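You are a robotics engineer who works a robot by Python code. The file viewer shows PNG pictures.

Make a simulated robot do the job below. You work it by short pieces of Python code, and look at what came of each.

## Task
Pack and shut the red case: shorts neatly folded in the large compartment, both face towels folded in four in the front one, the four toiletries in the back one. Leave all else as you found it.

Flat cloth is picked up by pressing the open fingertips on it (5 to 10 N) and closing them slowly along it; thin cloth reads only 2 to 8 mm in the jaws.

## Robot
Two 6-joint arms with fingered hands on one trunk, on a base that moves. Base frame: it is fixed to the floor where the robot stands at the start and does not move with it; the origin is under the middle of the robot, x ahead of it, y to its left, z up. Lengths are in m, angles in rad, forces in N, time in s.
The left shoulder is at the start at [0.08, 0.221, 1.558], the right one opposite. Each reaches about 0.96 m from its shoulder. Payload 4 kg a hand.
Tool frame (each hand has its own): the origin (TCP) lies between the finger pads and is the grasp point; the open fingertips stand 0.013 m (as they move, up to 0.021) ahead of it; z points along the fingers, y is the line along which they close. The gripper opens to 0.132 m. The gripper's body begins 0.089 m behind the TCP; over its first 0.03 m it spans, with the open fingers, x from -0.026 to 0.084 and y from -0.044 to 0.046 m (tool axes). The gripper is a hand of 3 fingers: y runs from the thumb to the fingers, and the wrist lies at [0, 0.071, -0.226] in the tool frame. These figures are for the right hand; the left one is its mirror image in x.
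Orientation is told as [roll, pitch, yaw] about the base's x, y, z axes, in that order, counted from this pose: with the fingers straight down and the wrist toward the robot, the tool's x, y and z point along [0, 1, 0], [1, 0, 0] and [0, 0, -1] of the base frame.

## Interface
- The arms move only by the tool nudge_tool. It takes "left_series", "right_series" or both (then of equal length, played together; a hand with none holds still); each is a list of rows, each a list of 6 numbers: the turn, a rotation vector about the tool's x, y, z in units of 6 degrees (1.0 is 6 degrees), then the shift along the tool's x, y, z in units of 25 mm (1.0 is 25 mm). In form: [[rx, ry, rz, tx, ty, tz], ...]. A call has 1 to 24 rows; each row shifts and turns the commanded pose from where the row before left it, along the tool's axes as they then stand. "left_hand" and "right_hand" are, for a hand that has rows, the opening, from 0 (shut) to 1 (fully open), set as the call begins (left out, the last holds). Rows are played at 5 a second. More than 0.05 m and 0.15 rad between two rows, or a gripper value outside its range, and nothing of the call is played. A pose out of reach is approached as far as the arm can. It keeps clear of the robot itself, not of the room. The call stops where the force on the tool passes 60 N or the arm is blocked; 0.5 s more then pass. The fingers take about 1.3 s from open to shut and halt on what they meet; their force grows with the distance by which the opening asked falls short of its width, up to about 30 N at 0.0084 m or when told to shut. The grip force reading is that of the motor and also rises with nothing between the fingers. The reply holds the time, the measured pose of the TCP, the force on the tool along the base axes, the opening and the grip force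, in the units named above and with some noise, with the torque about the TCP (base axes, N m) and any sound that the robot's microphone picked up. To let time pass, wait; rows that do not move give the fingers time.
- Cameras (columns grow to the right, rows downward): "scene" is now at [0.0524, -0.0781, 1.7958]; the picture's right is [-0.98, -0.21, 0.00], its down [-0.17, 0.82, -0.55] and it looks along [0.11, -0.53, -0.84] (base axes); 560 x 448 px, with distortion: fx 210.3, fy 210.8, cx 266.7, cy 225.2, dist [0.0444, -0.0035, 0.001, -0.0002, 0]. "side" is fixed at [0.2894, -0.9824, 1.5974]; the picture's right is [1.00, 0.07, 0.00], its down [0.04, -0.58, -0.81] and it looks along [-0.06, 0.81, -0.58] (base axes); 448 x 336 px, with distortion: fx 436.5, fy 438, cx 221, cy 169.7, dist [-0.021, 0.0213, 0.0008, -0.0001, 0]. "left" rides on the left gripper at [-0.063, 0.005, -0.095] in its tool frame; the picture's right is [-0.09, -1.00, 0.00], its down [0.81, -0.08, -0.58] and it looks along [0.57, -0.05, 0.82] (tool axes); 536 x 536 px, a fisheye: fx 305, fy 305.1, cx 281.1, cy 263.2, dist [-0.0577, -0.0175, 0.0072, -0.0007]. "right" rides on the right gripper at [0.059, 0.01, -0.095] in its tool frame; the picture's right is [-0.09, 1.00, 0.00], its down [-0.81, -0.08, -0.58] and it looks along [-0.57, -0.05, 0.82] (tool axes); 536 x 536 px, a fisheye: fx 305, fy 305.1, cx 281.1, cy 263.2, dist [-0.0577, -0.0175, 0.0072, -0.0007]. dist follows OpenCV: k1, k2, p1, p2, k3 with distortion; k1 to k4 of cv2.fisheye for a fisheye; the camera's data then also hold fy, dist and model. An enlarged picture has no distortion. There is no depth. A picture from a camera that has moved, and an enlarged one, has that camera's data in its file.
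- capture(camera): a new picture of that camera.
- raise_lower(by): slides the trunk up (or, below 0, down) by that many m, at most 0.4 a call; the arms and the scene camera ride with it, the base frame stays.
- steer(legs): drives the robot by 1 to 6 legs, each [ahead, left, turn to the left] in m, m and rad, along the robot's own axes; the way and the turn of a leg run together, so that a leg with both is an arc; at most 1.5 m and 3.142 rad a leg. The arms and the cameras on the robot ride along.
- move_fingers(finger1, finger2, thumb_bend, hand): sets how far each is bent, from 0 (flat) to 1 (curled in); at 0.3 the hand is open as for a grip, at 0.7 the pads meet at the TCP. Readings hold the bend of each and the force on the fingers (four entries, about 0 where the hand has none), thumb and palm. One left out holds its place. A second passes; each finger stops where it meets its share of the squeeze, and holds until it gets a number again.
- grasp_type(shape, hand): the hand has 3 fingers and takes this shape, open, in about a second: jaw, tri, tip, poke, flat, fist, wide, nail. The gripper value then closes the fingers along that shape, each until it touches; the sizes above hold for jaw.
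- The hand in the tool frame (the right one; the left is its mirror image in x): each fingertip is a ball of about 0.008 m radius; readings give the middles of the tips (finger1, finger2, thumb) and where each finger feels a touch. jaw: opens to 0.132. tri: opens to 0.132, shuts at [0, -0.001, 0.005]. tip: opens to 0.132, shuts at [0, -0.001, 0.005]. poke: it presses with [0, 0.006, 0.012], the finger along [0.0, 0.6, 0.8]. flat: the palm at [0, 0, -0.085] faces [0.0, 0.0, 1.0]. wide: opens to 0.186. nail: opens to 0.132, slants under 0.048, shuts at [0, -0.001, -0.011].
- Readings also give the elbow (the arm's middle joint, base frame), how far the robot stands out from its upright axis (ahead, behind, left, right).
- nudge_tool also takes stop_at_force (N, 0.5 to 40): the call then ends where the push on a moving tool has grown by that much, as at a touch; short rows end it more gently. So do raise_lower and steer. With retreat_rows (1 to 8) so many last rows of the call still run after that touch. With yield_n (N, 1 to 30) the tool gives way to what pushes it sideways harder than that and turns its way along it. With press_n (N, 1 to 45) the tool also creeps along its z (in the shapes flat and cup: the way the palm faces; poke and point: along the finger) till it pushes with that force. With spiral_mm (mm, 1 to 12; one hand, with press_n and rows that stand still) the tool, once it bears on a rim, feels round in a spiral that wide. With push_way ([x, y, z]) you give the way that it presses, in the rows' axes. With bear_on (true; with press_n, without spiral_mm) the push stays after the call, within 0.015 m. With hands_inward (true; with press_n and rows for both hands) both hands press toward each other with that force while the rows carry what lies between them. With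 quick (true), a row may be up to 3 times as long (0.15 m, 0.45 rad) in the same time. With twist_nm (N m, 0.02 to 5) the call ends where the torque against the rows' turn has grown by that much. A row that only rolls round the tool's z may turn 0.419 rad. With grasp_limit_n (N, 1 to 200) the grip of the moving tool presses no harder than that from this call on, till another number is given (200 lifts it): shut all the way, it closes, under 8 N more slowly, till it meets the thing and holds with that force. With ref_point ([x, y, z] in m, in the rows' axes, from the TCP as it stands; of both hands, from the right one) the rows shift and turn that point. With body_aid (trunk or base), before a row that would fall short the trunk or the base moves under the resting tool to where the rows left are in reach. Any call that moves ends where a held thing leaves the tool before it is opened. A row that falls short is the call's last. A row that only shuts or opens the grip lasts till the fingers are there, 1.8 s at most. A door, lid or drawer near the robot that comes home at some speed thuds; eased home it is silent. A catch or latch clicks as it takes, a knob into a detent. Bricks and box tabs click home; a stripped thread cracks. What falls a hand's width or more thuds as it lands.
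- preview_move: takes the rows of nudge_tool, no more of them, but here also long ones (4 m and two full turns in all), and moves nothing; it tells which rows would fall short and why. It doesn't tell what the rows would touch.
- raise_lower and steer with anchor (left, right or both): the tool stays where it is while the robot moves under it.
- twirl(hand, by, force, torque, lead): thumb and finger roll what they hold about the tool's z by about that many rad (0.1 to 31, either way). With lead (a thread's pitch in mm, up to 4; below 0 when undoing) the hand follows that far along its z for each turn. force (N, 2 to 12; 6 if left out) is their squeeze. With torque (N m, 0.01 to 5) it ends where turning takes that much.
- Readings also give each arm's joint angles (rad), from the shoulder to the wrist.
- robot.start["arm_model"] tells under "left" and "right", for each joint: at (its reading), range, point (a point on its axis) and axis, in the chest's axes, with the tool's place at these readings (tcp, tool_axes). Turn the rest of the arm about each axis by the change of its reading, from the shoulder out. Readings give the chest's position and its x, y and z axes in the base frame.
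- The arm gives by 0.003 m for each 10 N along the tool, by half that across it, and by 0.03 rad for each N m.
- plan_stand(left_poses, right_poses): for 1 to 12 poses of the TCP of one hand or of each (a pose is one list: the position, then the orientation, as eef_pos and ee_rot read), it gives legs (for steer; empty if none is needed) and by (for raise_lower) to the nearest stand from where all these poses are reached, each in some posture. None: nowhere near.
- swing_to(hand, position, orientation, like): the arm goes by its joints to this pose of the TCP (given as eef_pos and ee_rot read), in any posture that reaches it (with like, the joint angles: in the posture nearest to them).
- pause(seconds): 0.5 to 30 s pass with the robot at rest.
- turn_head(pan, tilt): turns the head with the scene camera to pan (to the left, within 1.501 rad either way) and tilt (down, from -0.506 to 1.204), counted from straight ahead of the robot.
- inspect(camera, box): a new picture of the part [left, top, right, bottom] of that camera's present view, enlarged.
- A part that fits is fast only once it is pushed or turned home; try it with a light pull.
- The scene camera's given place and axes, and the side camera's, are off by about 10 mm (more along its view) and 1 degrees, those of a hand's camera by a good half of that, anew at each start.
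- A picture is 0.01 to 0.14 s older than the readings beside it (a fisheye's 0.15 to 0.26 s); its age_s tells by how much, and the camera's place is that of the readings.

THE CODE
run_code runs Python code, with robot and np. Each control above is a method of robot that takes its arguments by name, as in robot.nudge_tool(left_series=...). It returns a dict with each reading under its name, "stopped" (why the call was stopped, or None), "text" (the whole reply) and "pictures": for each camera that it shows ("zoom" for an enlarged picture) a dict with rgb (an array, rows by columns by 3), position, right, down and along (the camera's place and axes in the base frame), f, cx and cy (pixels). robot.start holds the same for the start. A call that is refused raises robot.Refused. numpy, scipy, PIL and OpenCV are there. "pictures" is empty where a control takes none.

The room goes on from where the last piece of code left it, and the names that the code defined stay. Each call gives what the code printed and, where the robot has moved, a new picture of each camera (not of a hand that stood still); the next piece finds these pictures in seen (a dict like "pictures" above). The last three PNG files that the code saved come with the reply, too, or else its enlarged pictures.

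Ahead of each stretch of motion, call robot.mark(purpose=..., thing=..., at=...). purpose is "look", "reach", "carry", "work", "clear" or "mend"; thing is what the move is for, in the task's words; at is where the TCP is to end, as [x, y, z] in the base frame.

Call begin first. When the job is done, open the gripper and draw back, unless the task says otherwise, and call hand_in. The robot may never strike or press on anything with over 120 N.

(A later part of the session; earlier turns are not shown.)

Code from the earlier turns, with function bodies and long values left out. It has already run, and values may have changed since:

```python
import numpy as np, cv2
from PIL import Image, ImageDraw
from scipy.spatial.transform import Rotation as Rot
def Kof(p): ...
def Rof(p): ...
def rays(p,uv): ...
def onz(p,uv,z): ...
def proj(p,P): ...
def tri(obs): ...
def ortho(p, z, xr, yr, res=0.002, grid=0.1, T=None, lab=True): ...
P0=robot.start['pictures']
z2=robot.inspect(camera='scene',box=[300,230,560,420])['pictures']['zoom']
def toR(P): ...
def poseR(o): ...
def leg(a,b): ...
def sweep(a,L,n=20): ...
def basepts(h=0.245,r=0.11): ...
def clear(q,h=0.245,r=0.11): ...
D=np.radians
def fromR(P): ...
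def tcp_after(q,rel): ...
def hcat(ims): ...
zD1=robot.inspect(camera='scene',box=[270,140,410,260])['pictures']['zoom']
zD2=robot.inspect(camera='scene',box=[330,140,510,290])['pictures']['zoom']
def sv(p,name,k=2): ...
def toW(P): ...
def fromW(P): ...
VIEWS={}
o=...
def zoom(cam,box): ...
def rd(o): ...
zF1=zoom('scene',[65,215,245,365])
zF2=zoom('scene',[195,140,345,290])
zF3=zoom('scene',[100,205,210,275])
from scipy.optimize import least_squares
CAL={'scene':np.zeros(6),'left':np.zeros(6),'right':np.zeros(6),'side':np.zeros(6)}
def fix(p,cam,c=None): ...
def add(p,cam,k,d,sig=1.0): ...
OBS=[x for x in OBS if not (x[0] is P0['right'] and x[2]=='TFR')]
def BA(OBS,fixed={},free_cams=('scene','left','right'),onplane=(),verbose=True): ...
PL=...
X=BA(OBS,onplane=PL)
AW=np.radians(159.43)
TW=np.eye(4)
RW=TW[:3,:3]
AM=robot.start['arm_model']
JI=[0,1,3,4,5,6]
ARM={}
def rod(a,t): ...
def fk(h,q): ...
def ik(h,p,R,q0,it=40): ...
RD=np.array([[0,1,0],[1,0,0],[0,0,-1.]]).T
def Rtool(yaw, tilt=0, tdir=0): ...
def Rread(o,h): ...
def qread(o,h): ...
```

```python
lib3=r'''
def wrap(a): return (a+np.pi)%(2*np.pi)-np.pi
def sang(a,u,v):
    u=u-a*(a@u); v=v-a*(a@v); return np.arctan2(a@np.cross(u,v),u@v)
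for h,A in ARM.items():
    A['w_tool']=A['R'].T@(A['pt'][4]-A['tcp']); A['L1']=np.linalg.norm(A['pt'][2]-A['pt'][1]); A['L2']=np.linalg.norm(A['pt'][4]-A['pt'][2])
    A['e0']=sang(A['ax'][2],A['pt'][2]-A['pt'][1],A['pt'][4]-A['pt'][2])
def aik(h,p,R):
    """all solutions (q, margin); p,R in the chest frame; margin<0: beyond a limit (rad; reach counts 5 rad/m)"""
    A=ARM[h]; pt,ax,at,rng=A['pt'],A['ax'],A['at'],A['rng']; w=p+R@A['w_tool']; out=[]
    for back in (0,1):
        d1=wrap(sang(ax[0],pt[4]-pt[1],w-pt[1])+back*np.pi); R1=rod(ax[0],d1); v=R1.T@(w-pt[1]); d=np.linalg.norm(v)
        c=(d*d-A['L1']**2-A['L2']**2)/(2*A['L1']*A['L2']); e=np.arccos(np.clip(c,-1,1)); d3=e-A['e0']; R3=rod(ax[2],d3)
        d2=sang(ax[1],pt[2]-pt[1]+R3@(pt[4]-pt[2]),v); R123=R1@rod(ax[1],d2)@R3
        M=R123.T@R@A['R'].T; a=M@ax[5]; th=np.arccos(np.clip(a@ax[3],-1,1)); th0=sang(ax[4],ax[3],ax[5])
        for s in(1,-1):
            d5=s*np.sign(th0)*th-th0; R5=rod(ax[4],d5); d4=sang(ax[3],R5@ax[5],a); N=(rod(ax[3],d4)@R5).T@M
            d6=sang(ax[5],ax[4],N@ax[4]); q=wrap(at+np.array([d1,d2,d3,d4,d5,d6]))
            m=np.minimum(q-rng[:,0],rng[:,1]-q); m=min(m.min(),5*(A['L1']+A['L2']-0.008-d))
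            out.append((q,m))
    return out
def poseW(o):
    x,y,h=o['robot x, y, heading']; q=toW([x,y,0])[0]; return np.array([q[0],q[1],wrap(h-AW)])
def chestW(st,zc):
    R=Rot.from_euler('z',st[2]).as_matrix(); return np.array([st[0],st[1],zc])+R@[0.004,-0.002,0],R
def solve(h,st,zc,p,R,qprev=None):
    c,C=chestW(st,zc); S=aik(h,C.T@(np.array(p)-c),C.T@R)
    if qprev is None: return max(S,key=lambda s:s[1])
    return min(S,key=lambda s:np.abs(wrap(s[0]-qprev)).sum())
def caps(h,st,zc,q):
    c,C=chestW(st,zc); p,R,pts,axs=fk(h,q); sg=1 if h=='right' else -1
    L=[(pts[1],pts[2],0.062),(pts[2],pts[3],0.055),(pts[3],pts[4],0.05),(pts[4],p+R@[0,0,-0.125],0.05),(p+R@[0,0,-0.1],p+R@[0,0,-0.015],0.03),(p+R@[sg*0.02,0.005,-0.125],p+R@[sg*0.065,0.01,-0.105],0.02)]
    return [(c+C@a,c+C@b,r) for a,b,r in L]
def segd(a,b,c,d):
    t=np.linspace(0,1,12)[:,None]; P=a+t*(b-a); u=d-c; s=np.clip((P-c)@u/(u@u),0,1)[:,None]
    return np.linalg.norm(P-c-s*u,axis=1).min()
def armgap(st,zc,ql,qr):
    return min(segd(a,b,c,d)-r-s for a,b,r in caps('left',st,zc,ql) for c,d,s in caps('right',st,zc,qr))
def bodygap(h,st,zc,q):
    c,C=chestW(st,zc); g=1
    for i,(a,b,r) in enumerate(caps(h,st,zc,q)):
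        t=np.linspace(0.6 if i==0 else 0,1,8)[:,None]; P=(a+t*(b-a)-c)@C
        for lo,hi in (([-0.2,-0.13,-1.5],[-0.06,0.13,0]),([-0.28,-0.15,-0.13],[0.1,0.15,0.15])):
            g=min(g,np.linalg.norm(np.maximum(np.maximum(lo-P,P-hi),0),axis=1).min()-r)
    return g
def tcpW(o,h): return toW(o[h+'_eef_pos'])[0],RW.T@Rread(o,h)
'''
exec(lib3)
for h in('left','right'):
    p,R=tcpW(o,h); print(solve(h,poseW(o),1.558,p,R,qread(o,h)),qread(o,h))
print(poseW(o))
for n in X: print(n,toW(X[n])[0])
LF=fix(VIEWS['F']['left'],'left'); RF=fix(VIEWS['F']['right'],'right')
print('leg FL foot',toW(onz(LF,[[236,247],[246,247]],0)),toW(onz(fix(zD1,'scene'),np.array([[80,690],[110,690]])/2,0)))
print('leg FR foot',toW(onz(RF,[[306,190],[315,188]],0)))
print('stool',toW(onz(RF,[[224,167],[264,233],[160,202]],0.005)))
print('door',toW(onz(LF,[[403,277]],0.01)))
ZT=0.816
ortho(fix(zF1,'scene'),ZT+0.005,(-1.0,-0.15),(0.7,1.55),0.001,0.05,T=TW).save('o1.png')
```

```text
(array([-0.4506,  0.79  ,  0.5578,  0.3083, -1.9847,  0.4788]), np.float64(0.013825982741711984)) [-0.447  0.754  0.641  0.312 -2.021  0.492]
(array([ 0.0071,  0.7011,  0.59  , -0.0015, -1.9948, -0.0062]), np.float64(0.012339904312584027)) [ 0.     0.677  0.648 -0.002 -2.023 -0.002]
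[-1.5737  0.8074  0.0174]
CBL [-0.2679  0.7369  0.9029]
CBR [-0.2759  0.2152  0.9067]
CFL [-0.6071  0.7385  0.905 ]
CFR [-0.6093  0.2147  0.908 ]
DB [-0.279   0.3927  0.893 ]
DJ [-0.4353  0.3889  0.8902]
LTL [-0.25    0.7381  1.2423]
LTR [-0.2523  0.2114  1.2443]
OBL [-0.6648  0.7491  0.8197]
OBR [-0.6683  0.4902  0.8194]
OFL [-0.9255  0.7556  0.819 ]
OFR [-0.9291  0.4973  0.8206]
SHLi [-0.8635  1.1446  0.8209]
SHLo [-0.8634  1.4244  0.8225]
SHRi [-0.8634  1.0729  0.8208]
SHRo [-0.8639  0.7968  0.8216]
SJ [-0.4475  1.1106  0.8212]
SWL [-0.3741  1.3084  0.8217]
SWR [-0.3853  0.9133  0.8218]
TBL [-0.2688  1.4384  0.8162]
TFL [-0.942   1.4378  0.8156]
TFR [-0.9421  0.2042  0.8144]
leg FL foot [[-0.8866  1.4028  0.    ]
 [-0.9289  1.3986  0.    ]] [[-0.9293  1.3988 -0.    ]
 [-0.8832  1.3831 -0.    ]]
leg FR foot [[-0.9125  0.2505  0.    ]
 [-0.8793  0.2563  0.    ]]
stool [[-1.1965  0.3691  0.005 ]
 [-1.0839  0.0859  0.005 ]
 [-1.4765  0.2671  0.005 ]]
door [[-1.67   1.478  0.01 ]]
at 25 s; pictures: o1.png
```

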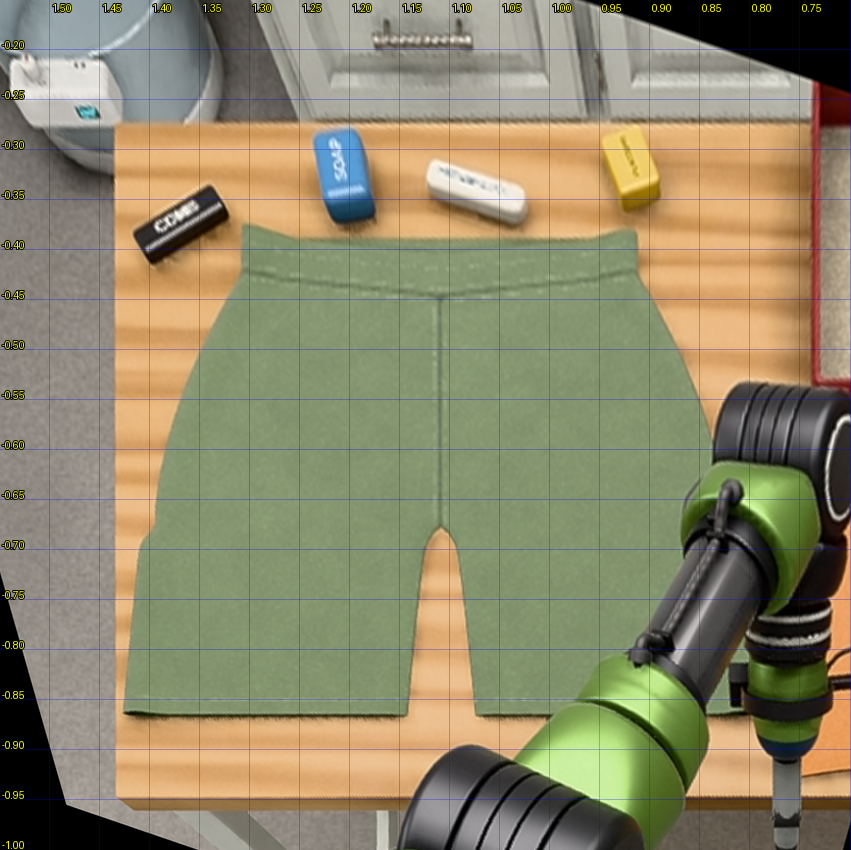

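```python
import itertools
def bestor(h,st,zc,p,yaws,tilts=(0,),tdirs=(0,)):
    out=[]
    for yw in yaws:
        for t in tilts:
            for td in (tdirs if t else (0,)):
                q,m=solve(h,st,zc,p,Rtool(yw,t,td)); out.append((round(m,2),yw,t,td,round(bodygap(h,st,zc,q),3)))
    return sorted(out,reverse=True)
A0=[-0.41,1.275,0.835]; B0=[-0.83,1.39,0.835]; A1=[-0.41,0.96,0.845]; B1=[-0.83,0.845,0.845]
for sx in(-1.05,-1.10,-1.15):
  for hd in (0,15):
    for zc in(1.45,1.38,1.31):
        st=[sx,1.09,D(hd)]; st2=[sx,0.82,D(hd)]
        f=lambda h,s,p,yw: round(solve(h,s,zc,p,Rtool(yw))[1],2)
        print(sx,hd,zc,'A0',f('right',st,A0,-90),'A1',f('right',st2,A1,-90),'| B0',f('left',st,B0,-90),f('left',st,B0,90),'B1',f('left',st2,B1,-90),f('left',st2,B1,90))
```

```text
-1.05 0 1.45 A0 -0.24 A1 -0.12 | B0 0.43 -0.05 B1 -0.26 0.47
-1.05 0 1.38 A0 -0.08 A1 0.04 | B0 0.22 -0.23 B1 -0.44 0.26
-1.05 0 1.31 A0 0.06 A1 0.18 | B0 0.03 -0.41 B1 -0.63 0.08
-1.05 15 1.45 A0 0.02 A1 0.14 | B0 0.43 0.03 B1 -0.2 0.56
-1.05 15 1.38 A0 0.2 A1 0.32 | B0 0.27 -0.13 B1 -0.38 0.37
-1.05 15 1.31 A0 0.35 A1 0.47 | B0 0.11 -0.3 B1 -0.55 0.2
-1.1 0 1.45 A0 -0.43 A1 -0.32 | B0 0.48 -0.0 B1 -0.2 0.53
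-1.1 0 1.38 A0 -0.27 A1 -0.16 | B0 0.3 -0.17 B1 -0.38 0.33
-1.1 0 1.31 A0 -0.14 A1 -0.03 | B0 0.11 -0.34 B1 -0.55 0.16
-1.1 15 1.45 A0 -0.17 A1 -0.05 | B0 0.4 0.07 B1 -0.15 0.65
-1.1 15 1.38 A0 0.0 A1 0.12 | B0 0.24 -0.09 B1 -0.32 0.46
-1.1 15 1.31 A0 0.15 A1 0.26 | B0 0.07 -0.25 B1 -0.48 0.3
-1.15 0 1.45 A0 -0.63 A1 -0.52 | B0 0.44 0.04 B1 -0.15 0.62
-1.15 0 1.38 A0 -0.47 A1 -0.37 | B0 0.28 -0.12 B1 -0.32 0.43
-1.15 0 1.31 A0 -0.35 A1 -0.24 | B0 0.11 -0.28 B1 -0.48 0.26
-1.15 15 1.45 A0 -0.36 A1 -0.25 | B0 0.38 0.11 B1 -0.09 0.63
-1.15 15 1.38 A0 -0.19 A1 -0.09 | B0 0.22 -0.05 B1 -0.25 0.46
-1.15 15 1.31 A0 -0.06 A1 0.05 | B0 0.06 -0.2 B1 -0.4 0.29
at 25 s; pictures: none, as the robot has not moved
```

```python
OBST=np.array([[-0.905,1.405,0.028],[-0.905,0.237,0.028],[-1.197,0.369,0.02],[-1.084,0.086,0.02],[-1.477,0.267,0.02],[-1.28,0.175,0.16],[-1.67,1.49,0.03]])
def basegap(st,h=0.245,r=0.11):
    c,s=np.cos(st[2]),np.sin(st[2]); R=np.array([[c,-s],[s,c]])
    l=np.abs((OBST[:,:2]-st[:2])@R)-(h-r); g=(np.linalg.norm(np.maximum(l,0),axis=1)-r-OBST[:,2]).min()
    col=np.array([[-0.05,0.14],[-0.05,-0.14],[-0.2,0.14],[-0.2,-0.14]])@R.T+st[:2]
    return min(g,-0.945-col[:,0].max())
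res=[]
for sx,sy,hd,zc in itertools.product((-1.0,-1.03,-1.06,-1.1,-1.14),(1.03,1.06,1.09,1.12),(0,10,20,30,40),(1.5,1.46,1.42,1.38,1.34)):
    st=np.array([sx,sy,D(hd)])
    if basegap(st)<0.035: continue
    mA=solve('right',st,zc,A0,Rtool(-90))[1]
    for yl in(90,105,-90):
        res.append((round(min(mA,solve('left',st,zc,B0,Rtool(yl))[1]),2),yl,sx,sy,hd,zc,round(basegap(st),3)))
for yl in(90,105,-90): print([tuple(float(v) for v in r) for r in sorted([r for r in res if r[1]==yl],reverse=True)[:6]])
res=[]
for sx,sy,hd,zc in itertools.product((-1.0,-1.03,-1.06,-1.1),(0.7,0.75,0.8,0.85,0.9),(0,10,20,30),(1.5,1.46,1.42,1.38)):
    st=np.array([sx,sy,D(hd)])
    if basegap(st)<0.035: continue
    qa,mA=solve('right',st,zc,A1,Rtool(-90))
    for yl in(90,-90):
        qb,mB=solve('left',st,zc,B1,Rtool(yl))
        res.append((round(min(mA,mB,5*armgap(st,zc,qb,qa)),2),yl,sx,sy,hd,zc,round(armgap(st,zc,qb,qa),3)))
for yl in(90,-90): print([tuple(float(v) for v in r) for r in sorted([r for r in res if r[1]==yl],reverse=True)[:8]])
```

```text
[(0.21, 90.0, -1.06, 1.09, 40.0, 1.5, 0.048), (0.19, 90.0, -1.1, 1.12, 40.0, 1.46, 0.06), (0.16, 90.0, -1.06, 1.06, 40.0, 1.5, 0.063), (0.15, 90.0, -1.1, 1.09, 40.0, 1.46, 0.079), (0.13, 90.0, -1.1, 1.12, 40.0, 1.5, 0.06), (0.13, 90.0, -1.14, 1.12, 40.0, 1.42, 0.09)]
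[(0.27, 105.0, -1.06, 1.09, 40.0, 1.46, 0.048), (0.26, 105.0, -1.1, 1.12, 40.0, 1.42, 0.06), (0.25, 105.0, -1.1, 1.12, 40.0, 1.46, 0.06), (0.22, 105.0, -1.06, 1.09, 40.0, 1.5, 0.048), (0.22, 105.0, -1.06, 1.06, 40.0, 1.46, 0.063), (0.22, 105.0, -1.1, 1.12, 30.0, 1.42, 0.039)]
[(0.4, -90.0, -1.06, 1.06, 40.0, 1.42, 0.063), (0.39, -90.0, -1.03, 1.03, 30.0, 1.38, 0.058), (0.36, -90.0, -1.06, 1.03, 40.0, 1.38, 0.063), (0.35, -90.0, -1.03, 1.06, 30.0, 1.42, 0.039), (0.35, -90.0, -1.06, 1.09, 40.0, 1.46, 0.048), (0.34, -90.0, -1.06, 1.09, 40.0, 1.42, 0.048)]
[(0.44, 90.0, -1.03, 0.8, 30.0, 1.42, 0.088), (0.42, 90.0, -1.0, 0.85, 20.0, 1.46, 0.095), (0.41, 90.0, -1.0, 0.8, 20.0, 1.42, 0.107), (0.39, 90.0, -1.03, 0.75, 30.0, 1.42, 0.12), (0.39, 90.0, -1.06, 0.8, 30.0, 1.42, 0.087), (0.38, 90.0, -1.0, 0.85, 20.0, 1.42, 0.075), (0.38, 90.0, -1.0, 0.85, 10.0, 1.42, 0.088), (0.38, 90.0, -1.03, 0.85, 30.0, 1.46, 0.077)]
[(0.06, -90.0, -1.06, 0.75, 30.0, 1.5, 0.1), (0.05, -90.0, -1.06, 0.7, 30.0, 1.46, 0.097), (0.04, -90.0, -1.03, 0.75, 30.0, 1.5, 0.086), (0.04, -90.0, -1.03, 0.7, 30.0, 1.5, 0.126), (0.04, -90.0, -1.1, 0.9, 30.0, 1.5, 0.047), (0.04, -90.0, -1.1, 0.85, 30.0, 1.5, 0.065), (0.03, -90.0, -1.03, 0.7, 30.0, 1.46, 0.089), (0.02, -90.0, -1.06, 0.8, 30.0, 1.5, 0.065)]
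at 25 s; pictures: none, as the robot has not moved
```

```python
res=[]
for sx,sy,hd,zc in itertools.product((-0.97,-1.0,-1.03,-1.06,-1.1),(0.9,0.95,1.0,1.05,1.09),(10,20,30,40,50),(1.52,1.48,1.44,1.40)):
    st=np.array([sx,sy,D(hd)])
    if basegap(st)<0.035: continue
    qa0,mA0=solve('right',st,zc,A0,Rtool(-90)); qa,mA=solve('right',st,zc,A1,Rtool(-90))
    if min(mA0,mA)<0.03: continue
    qb0,mB0=solve('left',st,zc,B0,Rtool(105)); qb,mB=solve('left',st,zc,B1,Rtool(90))
    g=min(armgap(st,zc,qb,qa),armgap(st,zc,qb0,qa0)); bg=min(bodygap('left',st,zc,qb),bodygap('left',st,zc,qb0))
    res.append((round(min(mA0,mB0,mA,mB,5*g),2),sx,sy,hd,zc,round(mA0,2),round(mB0,2),round(mB,2),round(g,3),round(bg,3)))
for r in sorted(res,reverse=True)[:12]: print(tuple(float(v) for v in r))
```

```text
(0.16, -1.06, 1.09, 50.0, 1.52, 0.27, 0.41, 0.16, 0.037, 0.002)
(0.13, -1.06, 1.09, 40.0, 1.52, 0.15, 0.41, 0.2, 0.025, 0.007)
(0.1, -1.06, 1.05, 50.0, 1.52, 0.2, 0.36, 0.22, 0.02, 0.013)
(0.08, -1.06, 1.05, 40.0, 1.52, 0.08, 0.34, 0.31, 0.017, 0.017)
(0.07, -1.1, 1.05, 50.0, 1.52, 0.07, 0.41, 0.15, 0.032, 0.002)
(0.06, -1.1, 1.09, 50.0, 1.48, 0.26, 0.36, 0.17, 0.013, -0.005)
(0.05, -1.06, 1.09, 50.0, 1.48, 0.4, 0.32, 0.17, 0.01, 0.007)
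(0.05, -1.06, 1.0, 50.0, 1.52, 0.11, 0.31, 0.3, 0.011, 0.022)
(0.05, -1.1, 1.09, 50.0, 1.52, 0.13, 0.45, 0.05, 0.047, -0.014)
(0.01, -1.1, 1.09, 40.0, 1.48, 0.14, 0.35, 0.23, 0.002, 0.001)
(-0.01, -1.03, 1.0, 30.0, 1.48, 0.04, 0.11, 0.43, -0.002, 0.04)
(-0.01, -1.06, 1.09, 50.0, 1.44, 0.53, 0.23, 0.17, -0.002, 0.01)
at 25 s; pictures: none, as the robot has not moved
```

```python
lib4=r'''
from scipy.spatial.transform import Slerp
from scipy.interpolate import PchipInterpolator
HS=('left','right')
def zc_of(o): return o['chest position'][2]
def mark(purpose,thing,pW): robot.mark(purpose=purpose,thing=thing,at=[round(float(v),3) for v in fromW(pW)[0]])
def plan(wps,step=0.04,rstep=0.13,nmin=2,ease=True,start=None):
    """wps: {hand:[(p,R),...]} equal counts; returns {hand:[(p,R) per row]} incl. the start"""
    P={};Rr={}
    for h,w in wps.items():
        p0,R0=(start or {}).get(h) or tcpW(o,h); ps=[p0]; Rs=[R0]
        for p,R in w:
            ps.append(np.array(p,float) if p is not None else ps[-1]); Rs.append(R if R is not None else Rs[-1])
        P[h]=np.array(ps); Rr[h]=Rot.from_matrix(np.array(Rs))
    seg=np.max([np.maximum(np.linalg.norm(np.diff(P[h],axis=0),axis=1)/step,(Rr[h][:-1].inv()*Rr[h][1:]).magnitude()/rstep) for h in P],axis=0)+1e-3
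    T=np.r_[0,np.cumsum(seg)]; n=max(nmin,int(np.ceil(T[-1]+(1.4 if ease else 0))))
    while True:
        v=np.ones(n)
        if ease and n>=3: v[0]=v[-1]=0.45
        if ease and n>=6: v[1]=v[-2]=0.85
        t=np.clip(np.r_[0,np.cumsum(v)]/v.sum()*T[-1],0,T[-1]); out={}; ok=True
        for h in P:
            p=PchipInterpolator(T,P[h])(t); R=Slerp(T,Rr[h])(t)
            ok&=np.linalg.norm(np.diff(p,axis=0),axis=1).max()<min(0.0485,step*1.3) and (R[:-1].inv()*R[1:]).magnitude().max()<0.147
            out[h]=list(zip(p,R.as_matrix()))
        if ok: return out
        n+=1
def rows_of(path):
    return [[float(v) for v in np.r_[Rot.from_matrix(R0.T@R1).as_rotvec()/np.radians(6),R0.T@(p1-p0)/0.025]] for (p0,R0),(p1,R1) in zip(path[:-1],path[1:])]
def check(paths,st=None,zc=None,q0=None,show=True):
    st=poseW(o) if st is None else st; zc=zc_of(o) if zc is None else zc
    q={h:(q0 or {}).get(h,qread(o,h)) for h in HS}; n=len(next(iter(paths.values()))); M={h:[] for h in paths}; G=[]; B=[]; J=[]; Z=[]
    for i in range(1,n):
        for h in paths:
            qq,m=solve(h,st,zc,*paths[h][i],q[h]); J.append(np.abs(qq-q[h]).max()); q[h]=qq; M[h].append(m); B.append(bodygap(h,st,zc,qq))
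            Z.append(min(min(a[2],b[2])-r for a,b,r in caps(h,st,zc,qq)[:3]))
        G.append(armgap(st,zc,q['left'],q['right']))
    if show: print('rows',n-1,{h:(round(min(M[h]),2),int(np.argmin(M[h])),round(M[h][-1],2)) for h in M},'armgap %.3f@%d body %.3f jump %.2f lowest link %.2f'%(min(G),np.argmin(G),min(B),max(J),min(Z)))
    return dict(m=min(min(v) for v in M.values()),gap=min(G),body=min(B),jump=max(J),q=q,M=M,G=G)
def brief(hs=HS):
    if o.get('stopped'): print('STOPPED:',o['stopped'])
    for l in o['text'].split('\n'):
        if 'sound' in l or 'heard' in l or 'short' in l: print(l)
    for h in hs:
        p,R=tcpW(o,h); print(h,p,'yaw %.0f'%np.degrees(np.arctan2(R[1,1],R[0,1])),'z',R[:,2].round(2),'F',toW(o[h+'_force'])[0].round(1),'w',o[h+'_width'],'g',o[h+'_gripper_force'])
def play(paths,open_={},**kw):
    global o
    R={h:rows_of(paths[h]) for h in paths}; n=len(next(iter(R.values()))); k=int(np.ceil(n/24)); c=int(np.ceil(n/k))
    for i in range(0,n,c):
        a={h+'_series':R[h][i:i+c] for h in R}
        if i==0: a.update({h+'_hand':float(np.clip(w/0.132,0,1)) for h,w in open_.items()})
        o=robot.nudge_tool(**a,**kw)
        if o['stopped']: break
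    return o
def go(wps,open_={},step=0.04,rstep=0.13,nmin=2,dry=False,mmin=-0.03,gmin=0.0,**kw):
    paths=plan(wps,step,rstep,nmin); c=check(paths)
    if dry: return c
    if c['m']<mmin or c['gap']<gmin or c['jump']>0.9: raise RuntimeError('plan not clean')
    play(paths,open_,**kw); brief(tuple(wps)); return o
def drive(*sts,**kw):
    global o
    a=poseW(o); L=[]; g=1
    for s in sts:
        l=leg(a,np.array(s,float)); g=min(g,min(basegap(x) for x in sweep(a,l))); L.append(l); a=np.array(s,float)
    print('base clearance %.3f'%g)
    if g<0.015: raise RuntimeError('base too close')
    o=robot.steer(legs=L,**kw); q=poseW(o); print('stand',q[:2],np.degrees(q[2]).round(1),o['stopped'])
def trunk(zc,**kw):
    global o
    o=robot.raise_lower(by=float(zc-zc_of(o)),**kw); print('chest',zc_of(o),o['stopped'])
def cap(cam): return fix(robot.capture(camera=cam)['pictures'][cam],cam)
def zoomW(cam,pts,pad=10):
    p=cap(cam); uv=proj(p,fromW(pts)); H,Wd=p['rgb'].shape[:2]; uv=uv[uv[:,0]>-5000]
    b=[max(0,uv[:,0].min()-pad),max(0,uv[:,1].min()-pad),min(Wd,uv[:,0].max()+pad),min(H,uv[:,1].max()+pad)]
    return fix(zoom(cam,b),cam)
def top(cam,xr,yr,z=None,res=0.0006,grid=0.05):
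    z=ZT+0.004 if z is None else z
    p=zoomW(cam,[[x,y,z] for x in xr for y in yr],3)
    return ortho(p,z,xr,yr,res,grid,T=TW),p
def onW(p,uv,z,k=1): return toW(onz(p,(np.array(uv,float).reshape(-1,2)+0.5)/k-0.5,z))
'''
exec(lib4)
ST1=np.array([-1.07,1.075,D(35)])
mark("reach","shorts",[-0.45,1.24,0.94])
drive(ST1)
o=robot.turn_head(pan=-0.35,tilt=1.12)
brief()
```

```text
base clearance 0.056
stand [-1.0689  1.0727] 34.9 None
left [-0.5779  1.3592  0.9853] yaw 35 z [-0. -0. -1.] F [ 0.3 -0.3 -0.3] w 0.1318 g 0.1
right [-0.4494  1.2334  0.9422] yaw 35 z [-0. -0. -1.] F [-0.9 -0.4 -0.3] w 0.1318 g 0.0
at 31 s; pictures: scene, right, left, side
```

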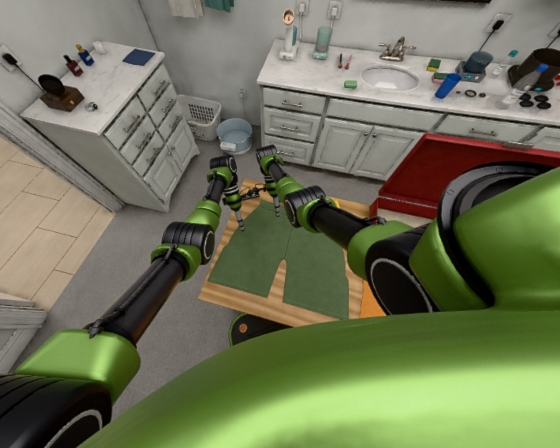

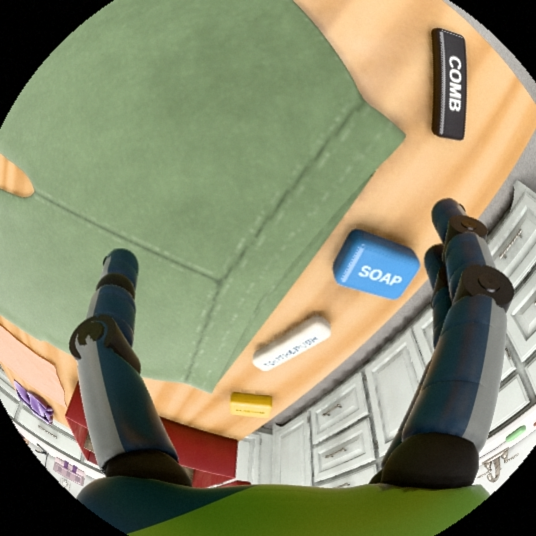

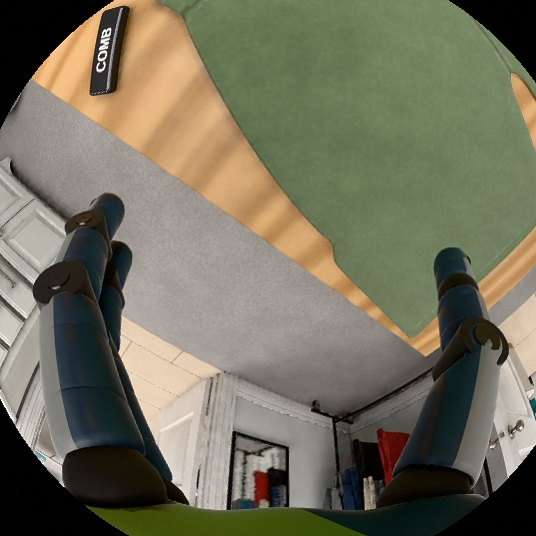

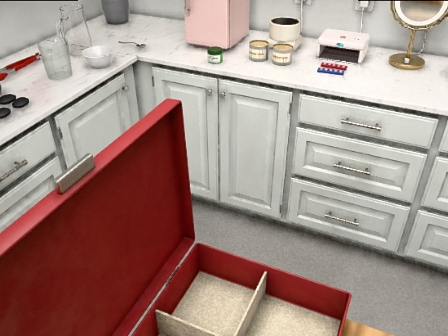

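```python
VIEWS['G']=dict(o=rd(o),**{k:seen[k] for k in seen})
G=VIEWS['G']
zG=zoom('scene',[190,165,380,325]); G['z1']=zG
ims=[ortho(fix(p,c),ZT+0.005,(-1.0,-0.25),(0.85,1.5),0.0012,0.05,T=TW) for p,c in((zG,'scene'),(G['left'],'left'),(G['right'],'right'))]
hcat(ims).save('o1.png')
zGr=zoom('right',[200,10,520,420]); G['zr']=zGr; sv(zGr,'o2.png'); sv(zG,'o3.png')
```

```text
at 31 s; pictures: o1.png, o2.png, o3.png
```

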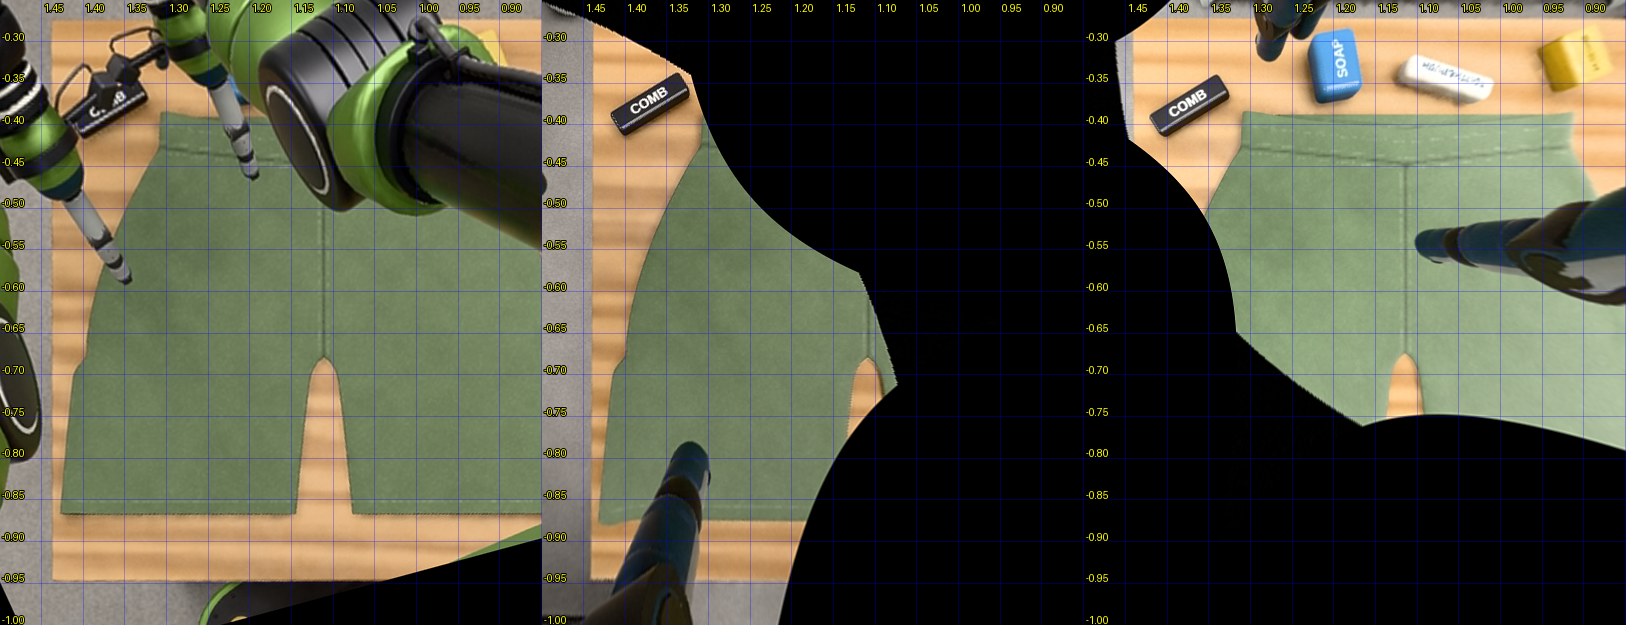

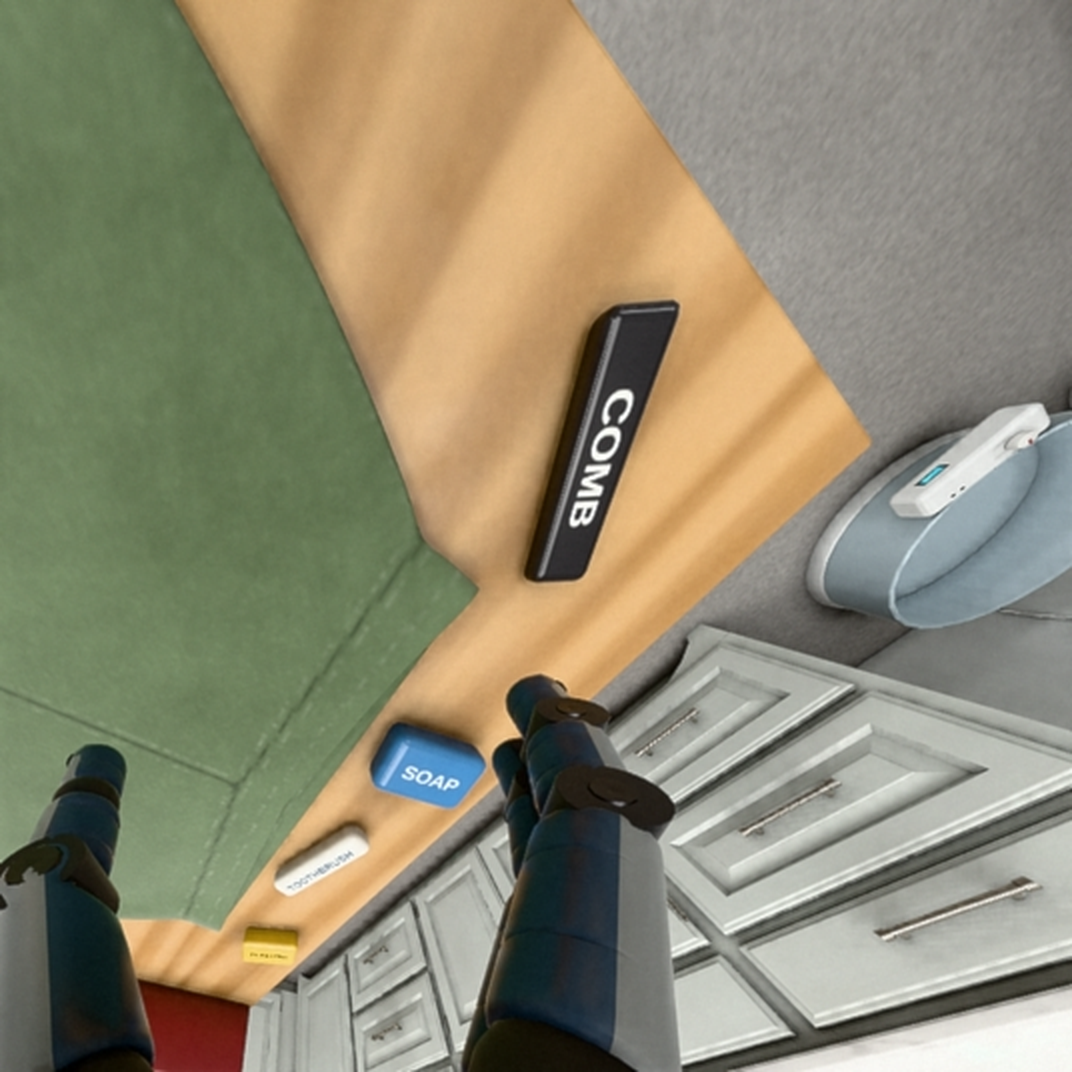

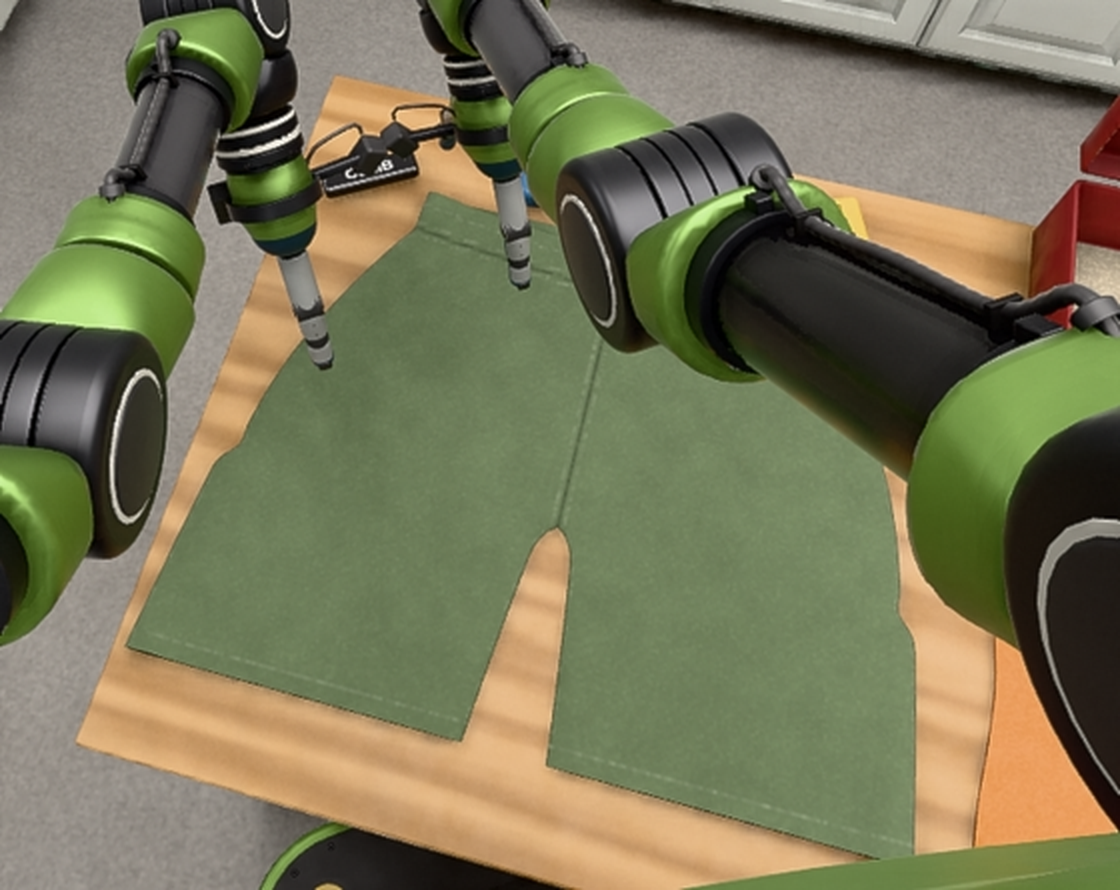

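```python
Ag=np.array([-0.41,1.272,0.843]); Bg=np.array([-0.828,1.387,0.843]); up=np.array([0,0,1.])
RA=Rtool(-90); RB=Rtool(95)
w={'left':[([-0.70,1.39,0.935],Rtool(75,8,35)),(Bg+up*0.09,RB)],'right':[([-0.43,1.255,0.935],Rtool(-28,4,35)),(Ag+up*0.09,RA)]}
c=go(w,dry=True); print(np.round(c['M']['left'],2),np.round(c['M']['right'],2))
pth=plan(w); pv=robot.preview_move(left_series=rows_of(pth['left']),right_series=rows_of(pth['right'])); print(pv['text'])
st=poseW(o)
for zc in (1.488,1.47,1.45):
    print(zc,solve('right',st,zc,Ag,RA)[1],solve('left',st,zc,Bg,RB)[1])
    for t in (0,15,30,45):
        print('  tilt',t,[round(solve('left',st,zc,[-0.83,1.30,1.0],Rtool(95,t,td))[1],2) for td in(-90,-45,0,45)],[round(solve('right',st,zc,[-0.41,1.25,0.94],Rtool(-90,t,td))[1],2) for td in(-90,0,90)])
```

```text
rows 19 {'left': (np.float64(-0.0), 1, np.float64(0.15)), 'right': (np.float64(0.01), 2, np.float64(0.21))} armgap 0.037@0 body 0.045 jump 0.12 lowest link 1.09
[ 0.01 -0.   -0.    0.01  0.03  0.05  0.08  0.11  0.15  0.16  0.16  0.16  0.15  0.15  0.15  0.15  0.15  0.15  0.15] [0.01 0.01 0.01 0.01 0.02 0.03 0.05 0.06 0.09 0.1  0.11 0.13 0.14 0.15 0.17 0.18 0.2  0.21 0.21]
left hand would fall short: row 2 (row 2: joint 5 at its end (1 is at the shoulder); short by 0.015 m and 0.07 rad; another posture of the arm reaches the last pose; with body_aid the robot looks for a place from which the rows are in reach)
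left fingertips at the last pose, as now bent (base frame): [[0.259, -1.658, 0.929], [0.282, -1.665, 0.929], [0.31, -1.518, 0.93]]
right fingertips at the last pose, as now bent (base frame): [[-0.046, -1.262, 0.929], [-0.024, -1.27, 0.929], [-0.088, -1.405, 0.931]]
1.488 0.15428397784045367 0.19064208096863977
  tilt 0 [np.float64(0.0), np.float64(0.0), np.float64(0.0), np.float64(0.0)] [np.float64(0.47), np.float64(0.47), np.float64(0.47)]
  tilt 15 [np.float64(-0.05), np.float64(0.07), np.float64(0.21), np.float64(0.21)] [np.float64(0.37), np.float64(0.67), np.float64(0.5)]
  tilt 30 [np.float64(-0.09), np.float64(0.08), np.float64(0.24), np.float64(0.2)] [np.float64(0.2), np.float64(0.78), np.float64(0.45)]
  tilt 45 [np.float64(-0.14), np.float64(0.04), np.float64(0.28), np.float64(0.21)] [np.float64(-0.02), np.float64(0.8), np.float64(0.32)]
1.47 0.2089532543761613 0.14913558214528888
  tilt 0 [np.float64(-0.04), np.float64(-0.04), np.float64(-0.04), np.float64(-0.04)] [np.float64(0.52), np.float64(0.52), np.float64(0.52)]
  tilt 15 [np.float64(-0.07), np.float64(0.04), np.float64(0.17), np.float64(0.16)] [np.float64(0.41), np.float64(0.72), np.float64(0.55)]
  tilt 30 [np.float64(-0.11), np.float64(0.06), np.float64(0.19), np.float64(0.15)] [np.float64(0.24), np.float64(0.84), np.float64(0.5)]
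  tilt 45 [np.float64(-0.14), np.float64(0.03), np.float64(0.23), np.float64(0.16)] [np.float64(0.03), np.float64(0.86), np.float64(0.38)]
1.45 0.2678782135244351 0.10352493786758554
  tilt 0 [np.float64(-0.08), np.float64(-0.08), np.float64(-0.08), np.float64(-0.08)] [np.float64(0.55), np.float64(0.55), np.float64(0.55)]
  tilt 15 [np.float64(-0.1), np.float64(0.01), np.float64(0.12), np.float64(0.1)] [np.float64(0.46), np.float64(0.71), np.float64(0.61)]
  tilt 30 [np.float64(-0.12), np.float64(0.04), np.float64(0.14), np.float64(0.11)] [np.float64(0.28), np.float64(0.88), np.float64(0.56)]
  tilt 45 [np.float64(-0.14), np.float64(0.02), np.float64(0.17), np.float64(0.11)] [np.float64(0.07), np.float64(0.85), np.float64(0.44)]
at 31 s; pictures: scene, side
```

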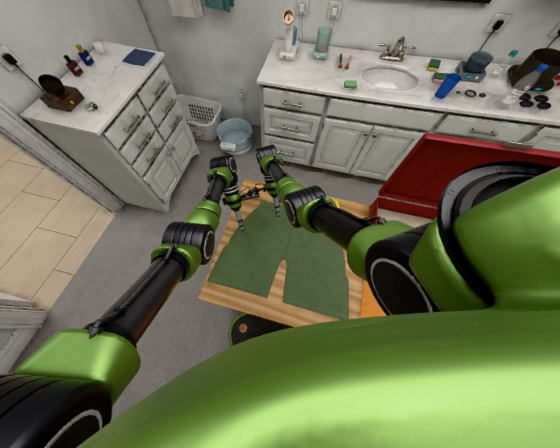

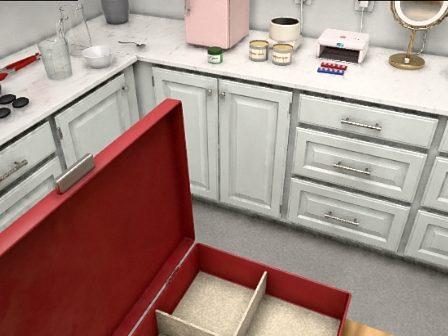

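```python
def prev(paths):
    a={h+'_series':rows_of(paths[h])[:24] for h in paths}
    t=robot.preview_move(**a)['text']; return [l for l in t.split('\n') if 'fingertips at' not in l]
w={'left':[([-0.59,1.365,0.95],Rtool(48,8,35)),([-0.72,1.39,0.935],Rtool(78,8,35)),(Bg+up*0.09,RB)],
   'right':[([-0.447,1.238,0.935],Rtool(12,4,35)),([-0.43,1.255,0.935],Rtool(-38,3,35)),(Ag+up*0.09,RA)]}
pv=prev(plan(w)); print(pv)
if not any('would fall short' in l for l in pv):
    mark("reach","shorts",Bg+up*0.02)
    go(w,{'left':0.05,'right':0.05})
    trunk(1.488); brief()
```

```text
['every row is in reach']
rows 19 {'left': (np.float64(0.02), 0, np.float64(0.15)), 'right': (np.float64(0.02), 0, np.float64(0.21))} armgap 0.031@0 body 0.044 jump 0.11 lowest link 1.09
left [-0.8299  1.3867  0.934 ] yaw 95 z [-0.  0. -1.] F [-1.   2.5  0.4] w 0.0502 g 0.0
right [-0.412   1.2716  0.935 ] yaw -90 z [-0. -0. -1.] F [-2.4 -4.4 -0.1] w 0.0494 g 0.0
chest 1.4873 None
left [-0.8302  1.3872  0.8642] yaw 95 z [-0.  0. -1.] F [-1.7  2.9  0.8] w 0.0502 g 0.0
right [-0.4117  1.2713  0.8652] yaw -90 z [ 0. -0. -1.] F [-2.7 -4.3  0.1] w 0.0494 g 0.1
at 37 s; pictures: scene, right, left, side
```

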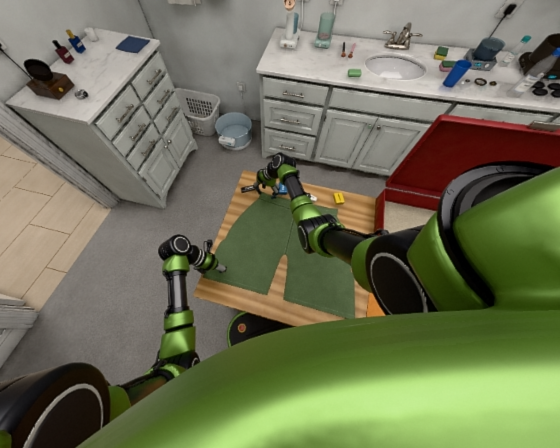

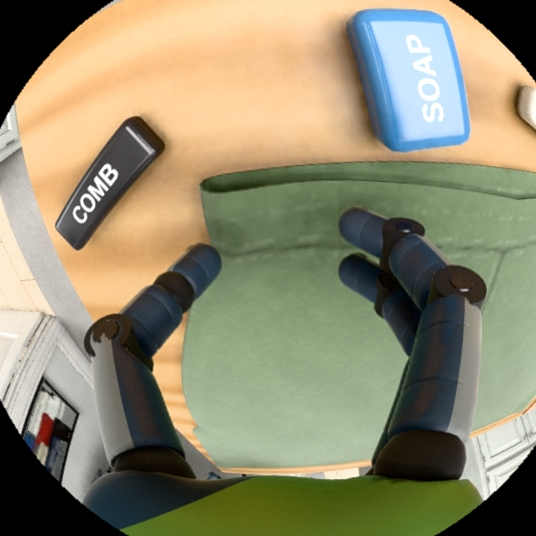

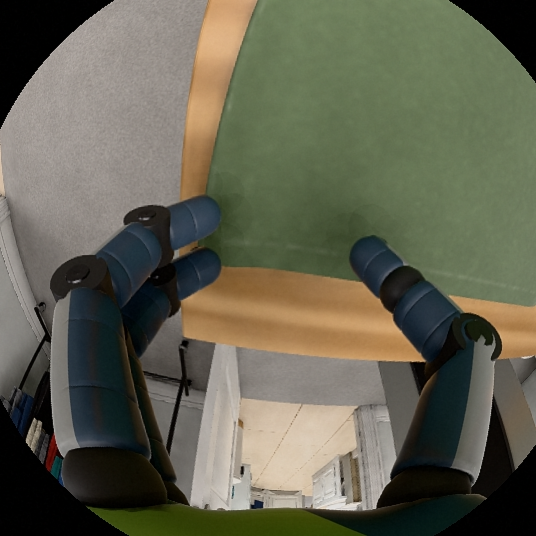

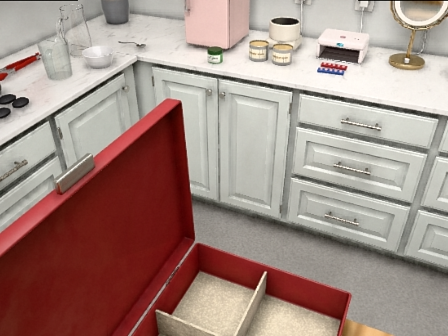

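```python
def tipsW(h):
    p,R=tcpW(o,h); return np.array(o[h+'_fingertips'])@R.T+p
def handtop(h,z=None,half=0.07,res=0.0003,p=None,c=None):
    z=ZT+0.004 if z is None else z
    c=tcpW(o,h)[0] if c is None else c; p=p or cap(h); xr=(c[0]-half,c[0]+half); yr=(c[1]-half,c[1]+half)
    im=ortho(p,z,xr,yr,res,0.02,T=TW); d=ImageDraw.Draw(im)
    for t in tipsW(h):
        u,v=(yr[1]-t[1])/res,(xr[1]-t[0])/res; r=0.008/res; d.ellipse([u-r,v-r,u+r,v+r],outline=(255,0,0))
    return im
hcat([handtop('left'),handtop('right',ZT+0.006)]).save('o1.png')
print(o['left_fingertips'],o['right_fingertips'],o['left_bend'])
```

```text
[[-0.0117, 0.0331, 0.0049], [0.0117, 0.0328, 0.0054], [-0.0011, -0.0337, 0.0035]] [[0.0117, 0.0325, 0.0048], [-0.0118, 0.0335, 0.0045], [0.0, -0.0339, 0.0039]] [0.55, 0.55, 0.55]
at 37 s; pictures: o1.png
```

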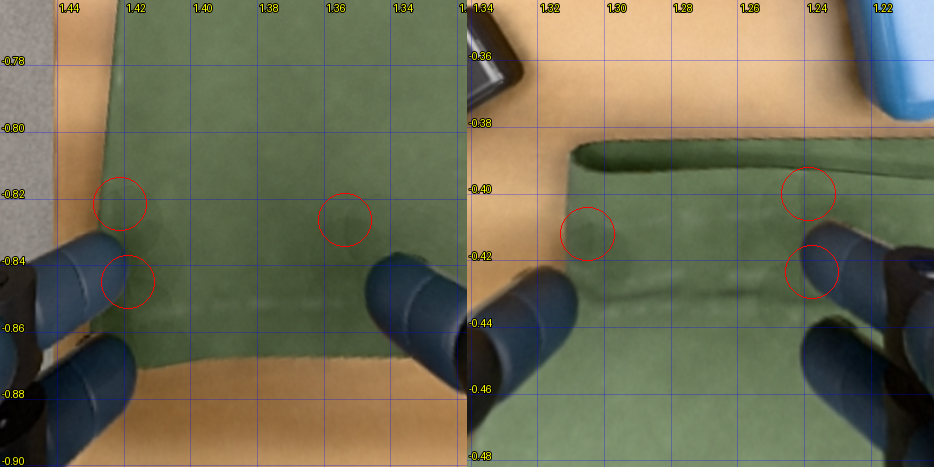

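```python
Z6=[0,0,0,0,0,0]
def still(hs,n,open_=None,**kw):
    global o
    a={h+'_series':[Z6]*n for h in hs}
    if open_ is not None: a.update({h+'_hand':float(np.clip((open_[h] if isinstance(open_,dict) else open_)/0.132,0,1)) for h in hs})
    o=robot.nudge_tool(**a,**kw); return o
def rel(h,d): return tcpW(o,h)[0]+np.array(d,float)
mark("reach","shorts",[-0.83,1.39,0.833])
go({'left':[([-0.832,1.390,0.839],RB)],'right':[([-0.412,1.274,0.842],RA)]},step=0.012)
still(HS,5,press_n=7); brief(); print(o['left_finger forces'],o['right_finger forces'])
mark("work","shorts",[-0.83,1.39,0.833])
still(HS,3,0.033,press_n=7); brief()
a=[Image.fromarray(cap(h)['rgb']) for h in HS]
still(HS,3,0.018,press_n=7); brief()
a+=[Image.fromarray(cap(h)['rgb']) for h in HS]
hcat([i.crop((130,100,430,400)).resize((400,400),Image.LANCZOS) for i in a]).save('o1.png')
print(o['text'])
```

```text
rows 4 {'left': (np.float64(0.15), 0, np.float64(0.19)), 'right': (np.float64(0.16), 3, np.float64(0.16))} armgap 0.289@0 body 0.058 jump 0.05 lowest link 1.01
left [-0.8318  1.3891  0.8387] yaw 95 z [-0.   -0.01 -1.  ] F [-1.6  2.4  0.5] w 0.0502 g 0.1
right [-0.4122  1.2746  0.8416] yaw -90 z [-0. -0. -1.] F [-2.1 -4.2  0.4] w 0.0494 g 0.1
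left [-0.8323  1.3893  0.8357] yaw 95 z [ 0. -0. -1.] F [-2.8  2.   8.1] w 0.0499 g 0.0
right [-0.4118  1.2741  0.8364] yaw -90 z [-0.  0. -1.] F [-2.7 -5.6  6.5] w 0.0502 g 0.0
[0.0, 0.1, 0.0, 0.0, 0.0, 0.0] [0.1, 0.0, 0.0, 0.0, 0.0, 0.0]
left [-0.8319  1.3896  0.8333] yaw 95 z [ 0.   -0.01 -1.  ] F [-1.2  2.   0.9] w 0.0221 g 6.1
right [-0.4122  1.2743  0.8336] yaw -90 z [-0.  0. -1.] F [-3.1 -5.7  2.7] w 0.0242 g 8.3
left [-0.832   1.3896  0.8353] yaw 95 z [ 0.   -0.01 -1.  ] F [-1.8  2.3  8.1] w 0.0181 g 0.1
right [-0.412   1.2744  0.8352] yaw -90 z [-0.    0.01 -1.  ] F [-3.9 -4.   8. ] w 0.0179 g 0.7
t: 43.0
left_eef_pos: [0.2907, -1.5933, 0.8353]
left_ee_rot: [-0.002, 0.007, -1.843]
left_force: [0.9, -2.8, 8.1]
left_mean force: [1.2, -2.71, 6.82]
left_wrist_torque: [0.49, 0.06, 0.01]
left_width: 0.0181
left_gripper_force: 0.1
left_shape: jaw
left_bend: [0.65, 0.66, 0.64]
left_finger forces: [0.0, 0.1, 0.0, 0.0, 0.0, 0.0]
left_fingertips: [[-0.0117, 0.0177, 0.0055], [0.0123, 0.0144, 0.0042], [0.0, -0.0179, 0.0036]]
left_joint angles: [-0.099, -0.122, 0.0, 1.656, 0.654, -1.81, 1.216]
left_elbow: [0.609, -1.612, 1.111]
right_eef_pos: [-0.062, -1.3379, 0.8352]
right_ee_rot: [-0.002, 0.005, 1.204]
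right_force: [5.1, 2.4, 8.0]
right_mean force: [4.11, 2.84, 6.6]
right_wrist_torque: [-0.34, 0.54, -0.18]
right_width: 0.0179
right_gripper_force: 0.7
right_shape: jaw
right_bend: [0.66, 0.66, 0.65]
right_finger forces: [0.0, 0.1, 0.1, 0.0, 0.0, 0.0]
right_fingertips: [[0.0117, 0.0147, 0.0043], [-0.0117, 0.0153, 0.0048], [-0.0008, -0.0152, 0.0032]]
right_joint angles: [0.089, 0.49, 0.0, 0.853, 0.695, -1.061, 1.836]
right_elbow: [0.285, -1.218, 1.175]
left joints allow a turn about the tool's z of: [0.349, -1.571]
right joints allow a turn about the tool's z of: [0.873, -0.524]
trunk travel left (down, up): [-0.741, 0.099]
robot x, y, heading: [0.6238, -1.3799, -2.891]
stands out: [0.73, 0.29, 0.3, 0.33]
chest position: [0.623, -1.3794, 1.4878]
chest axes: [[-0.969, -0.2469, -0.0007], [0.2469, -0.969, -0.0001], [-0.0007, -0.0002, 1.0]]
head pan, tilt: [-0.349, 1.119]
at 43 s; pictures: scene, right, left, side, o1.png
```

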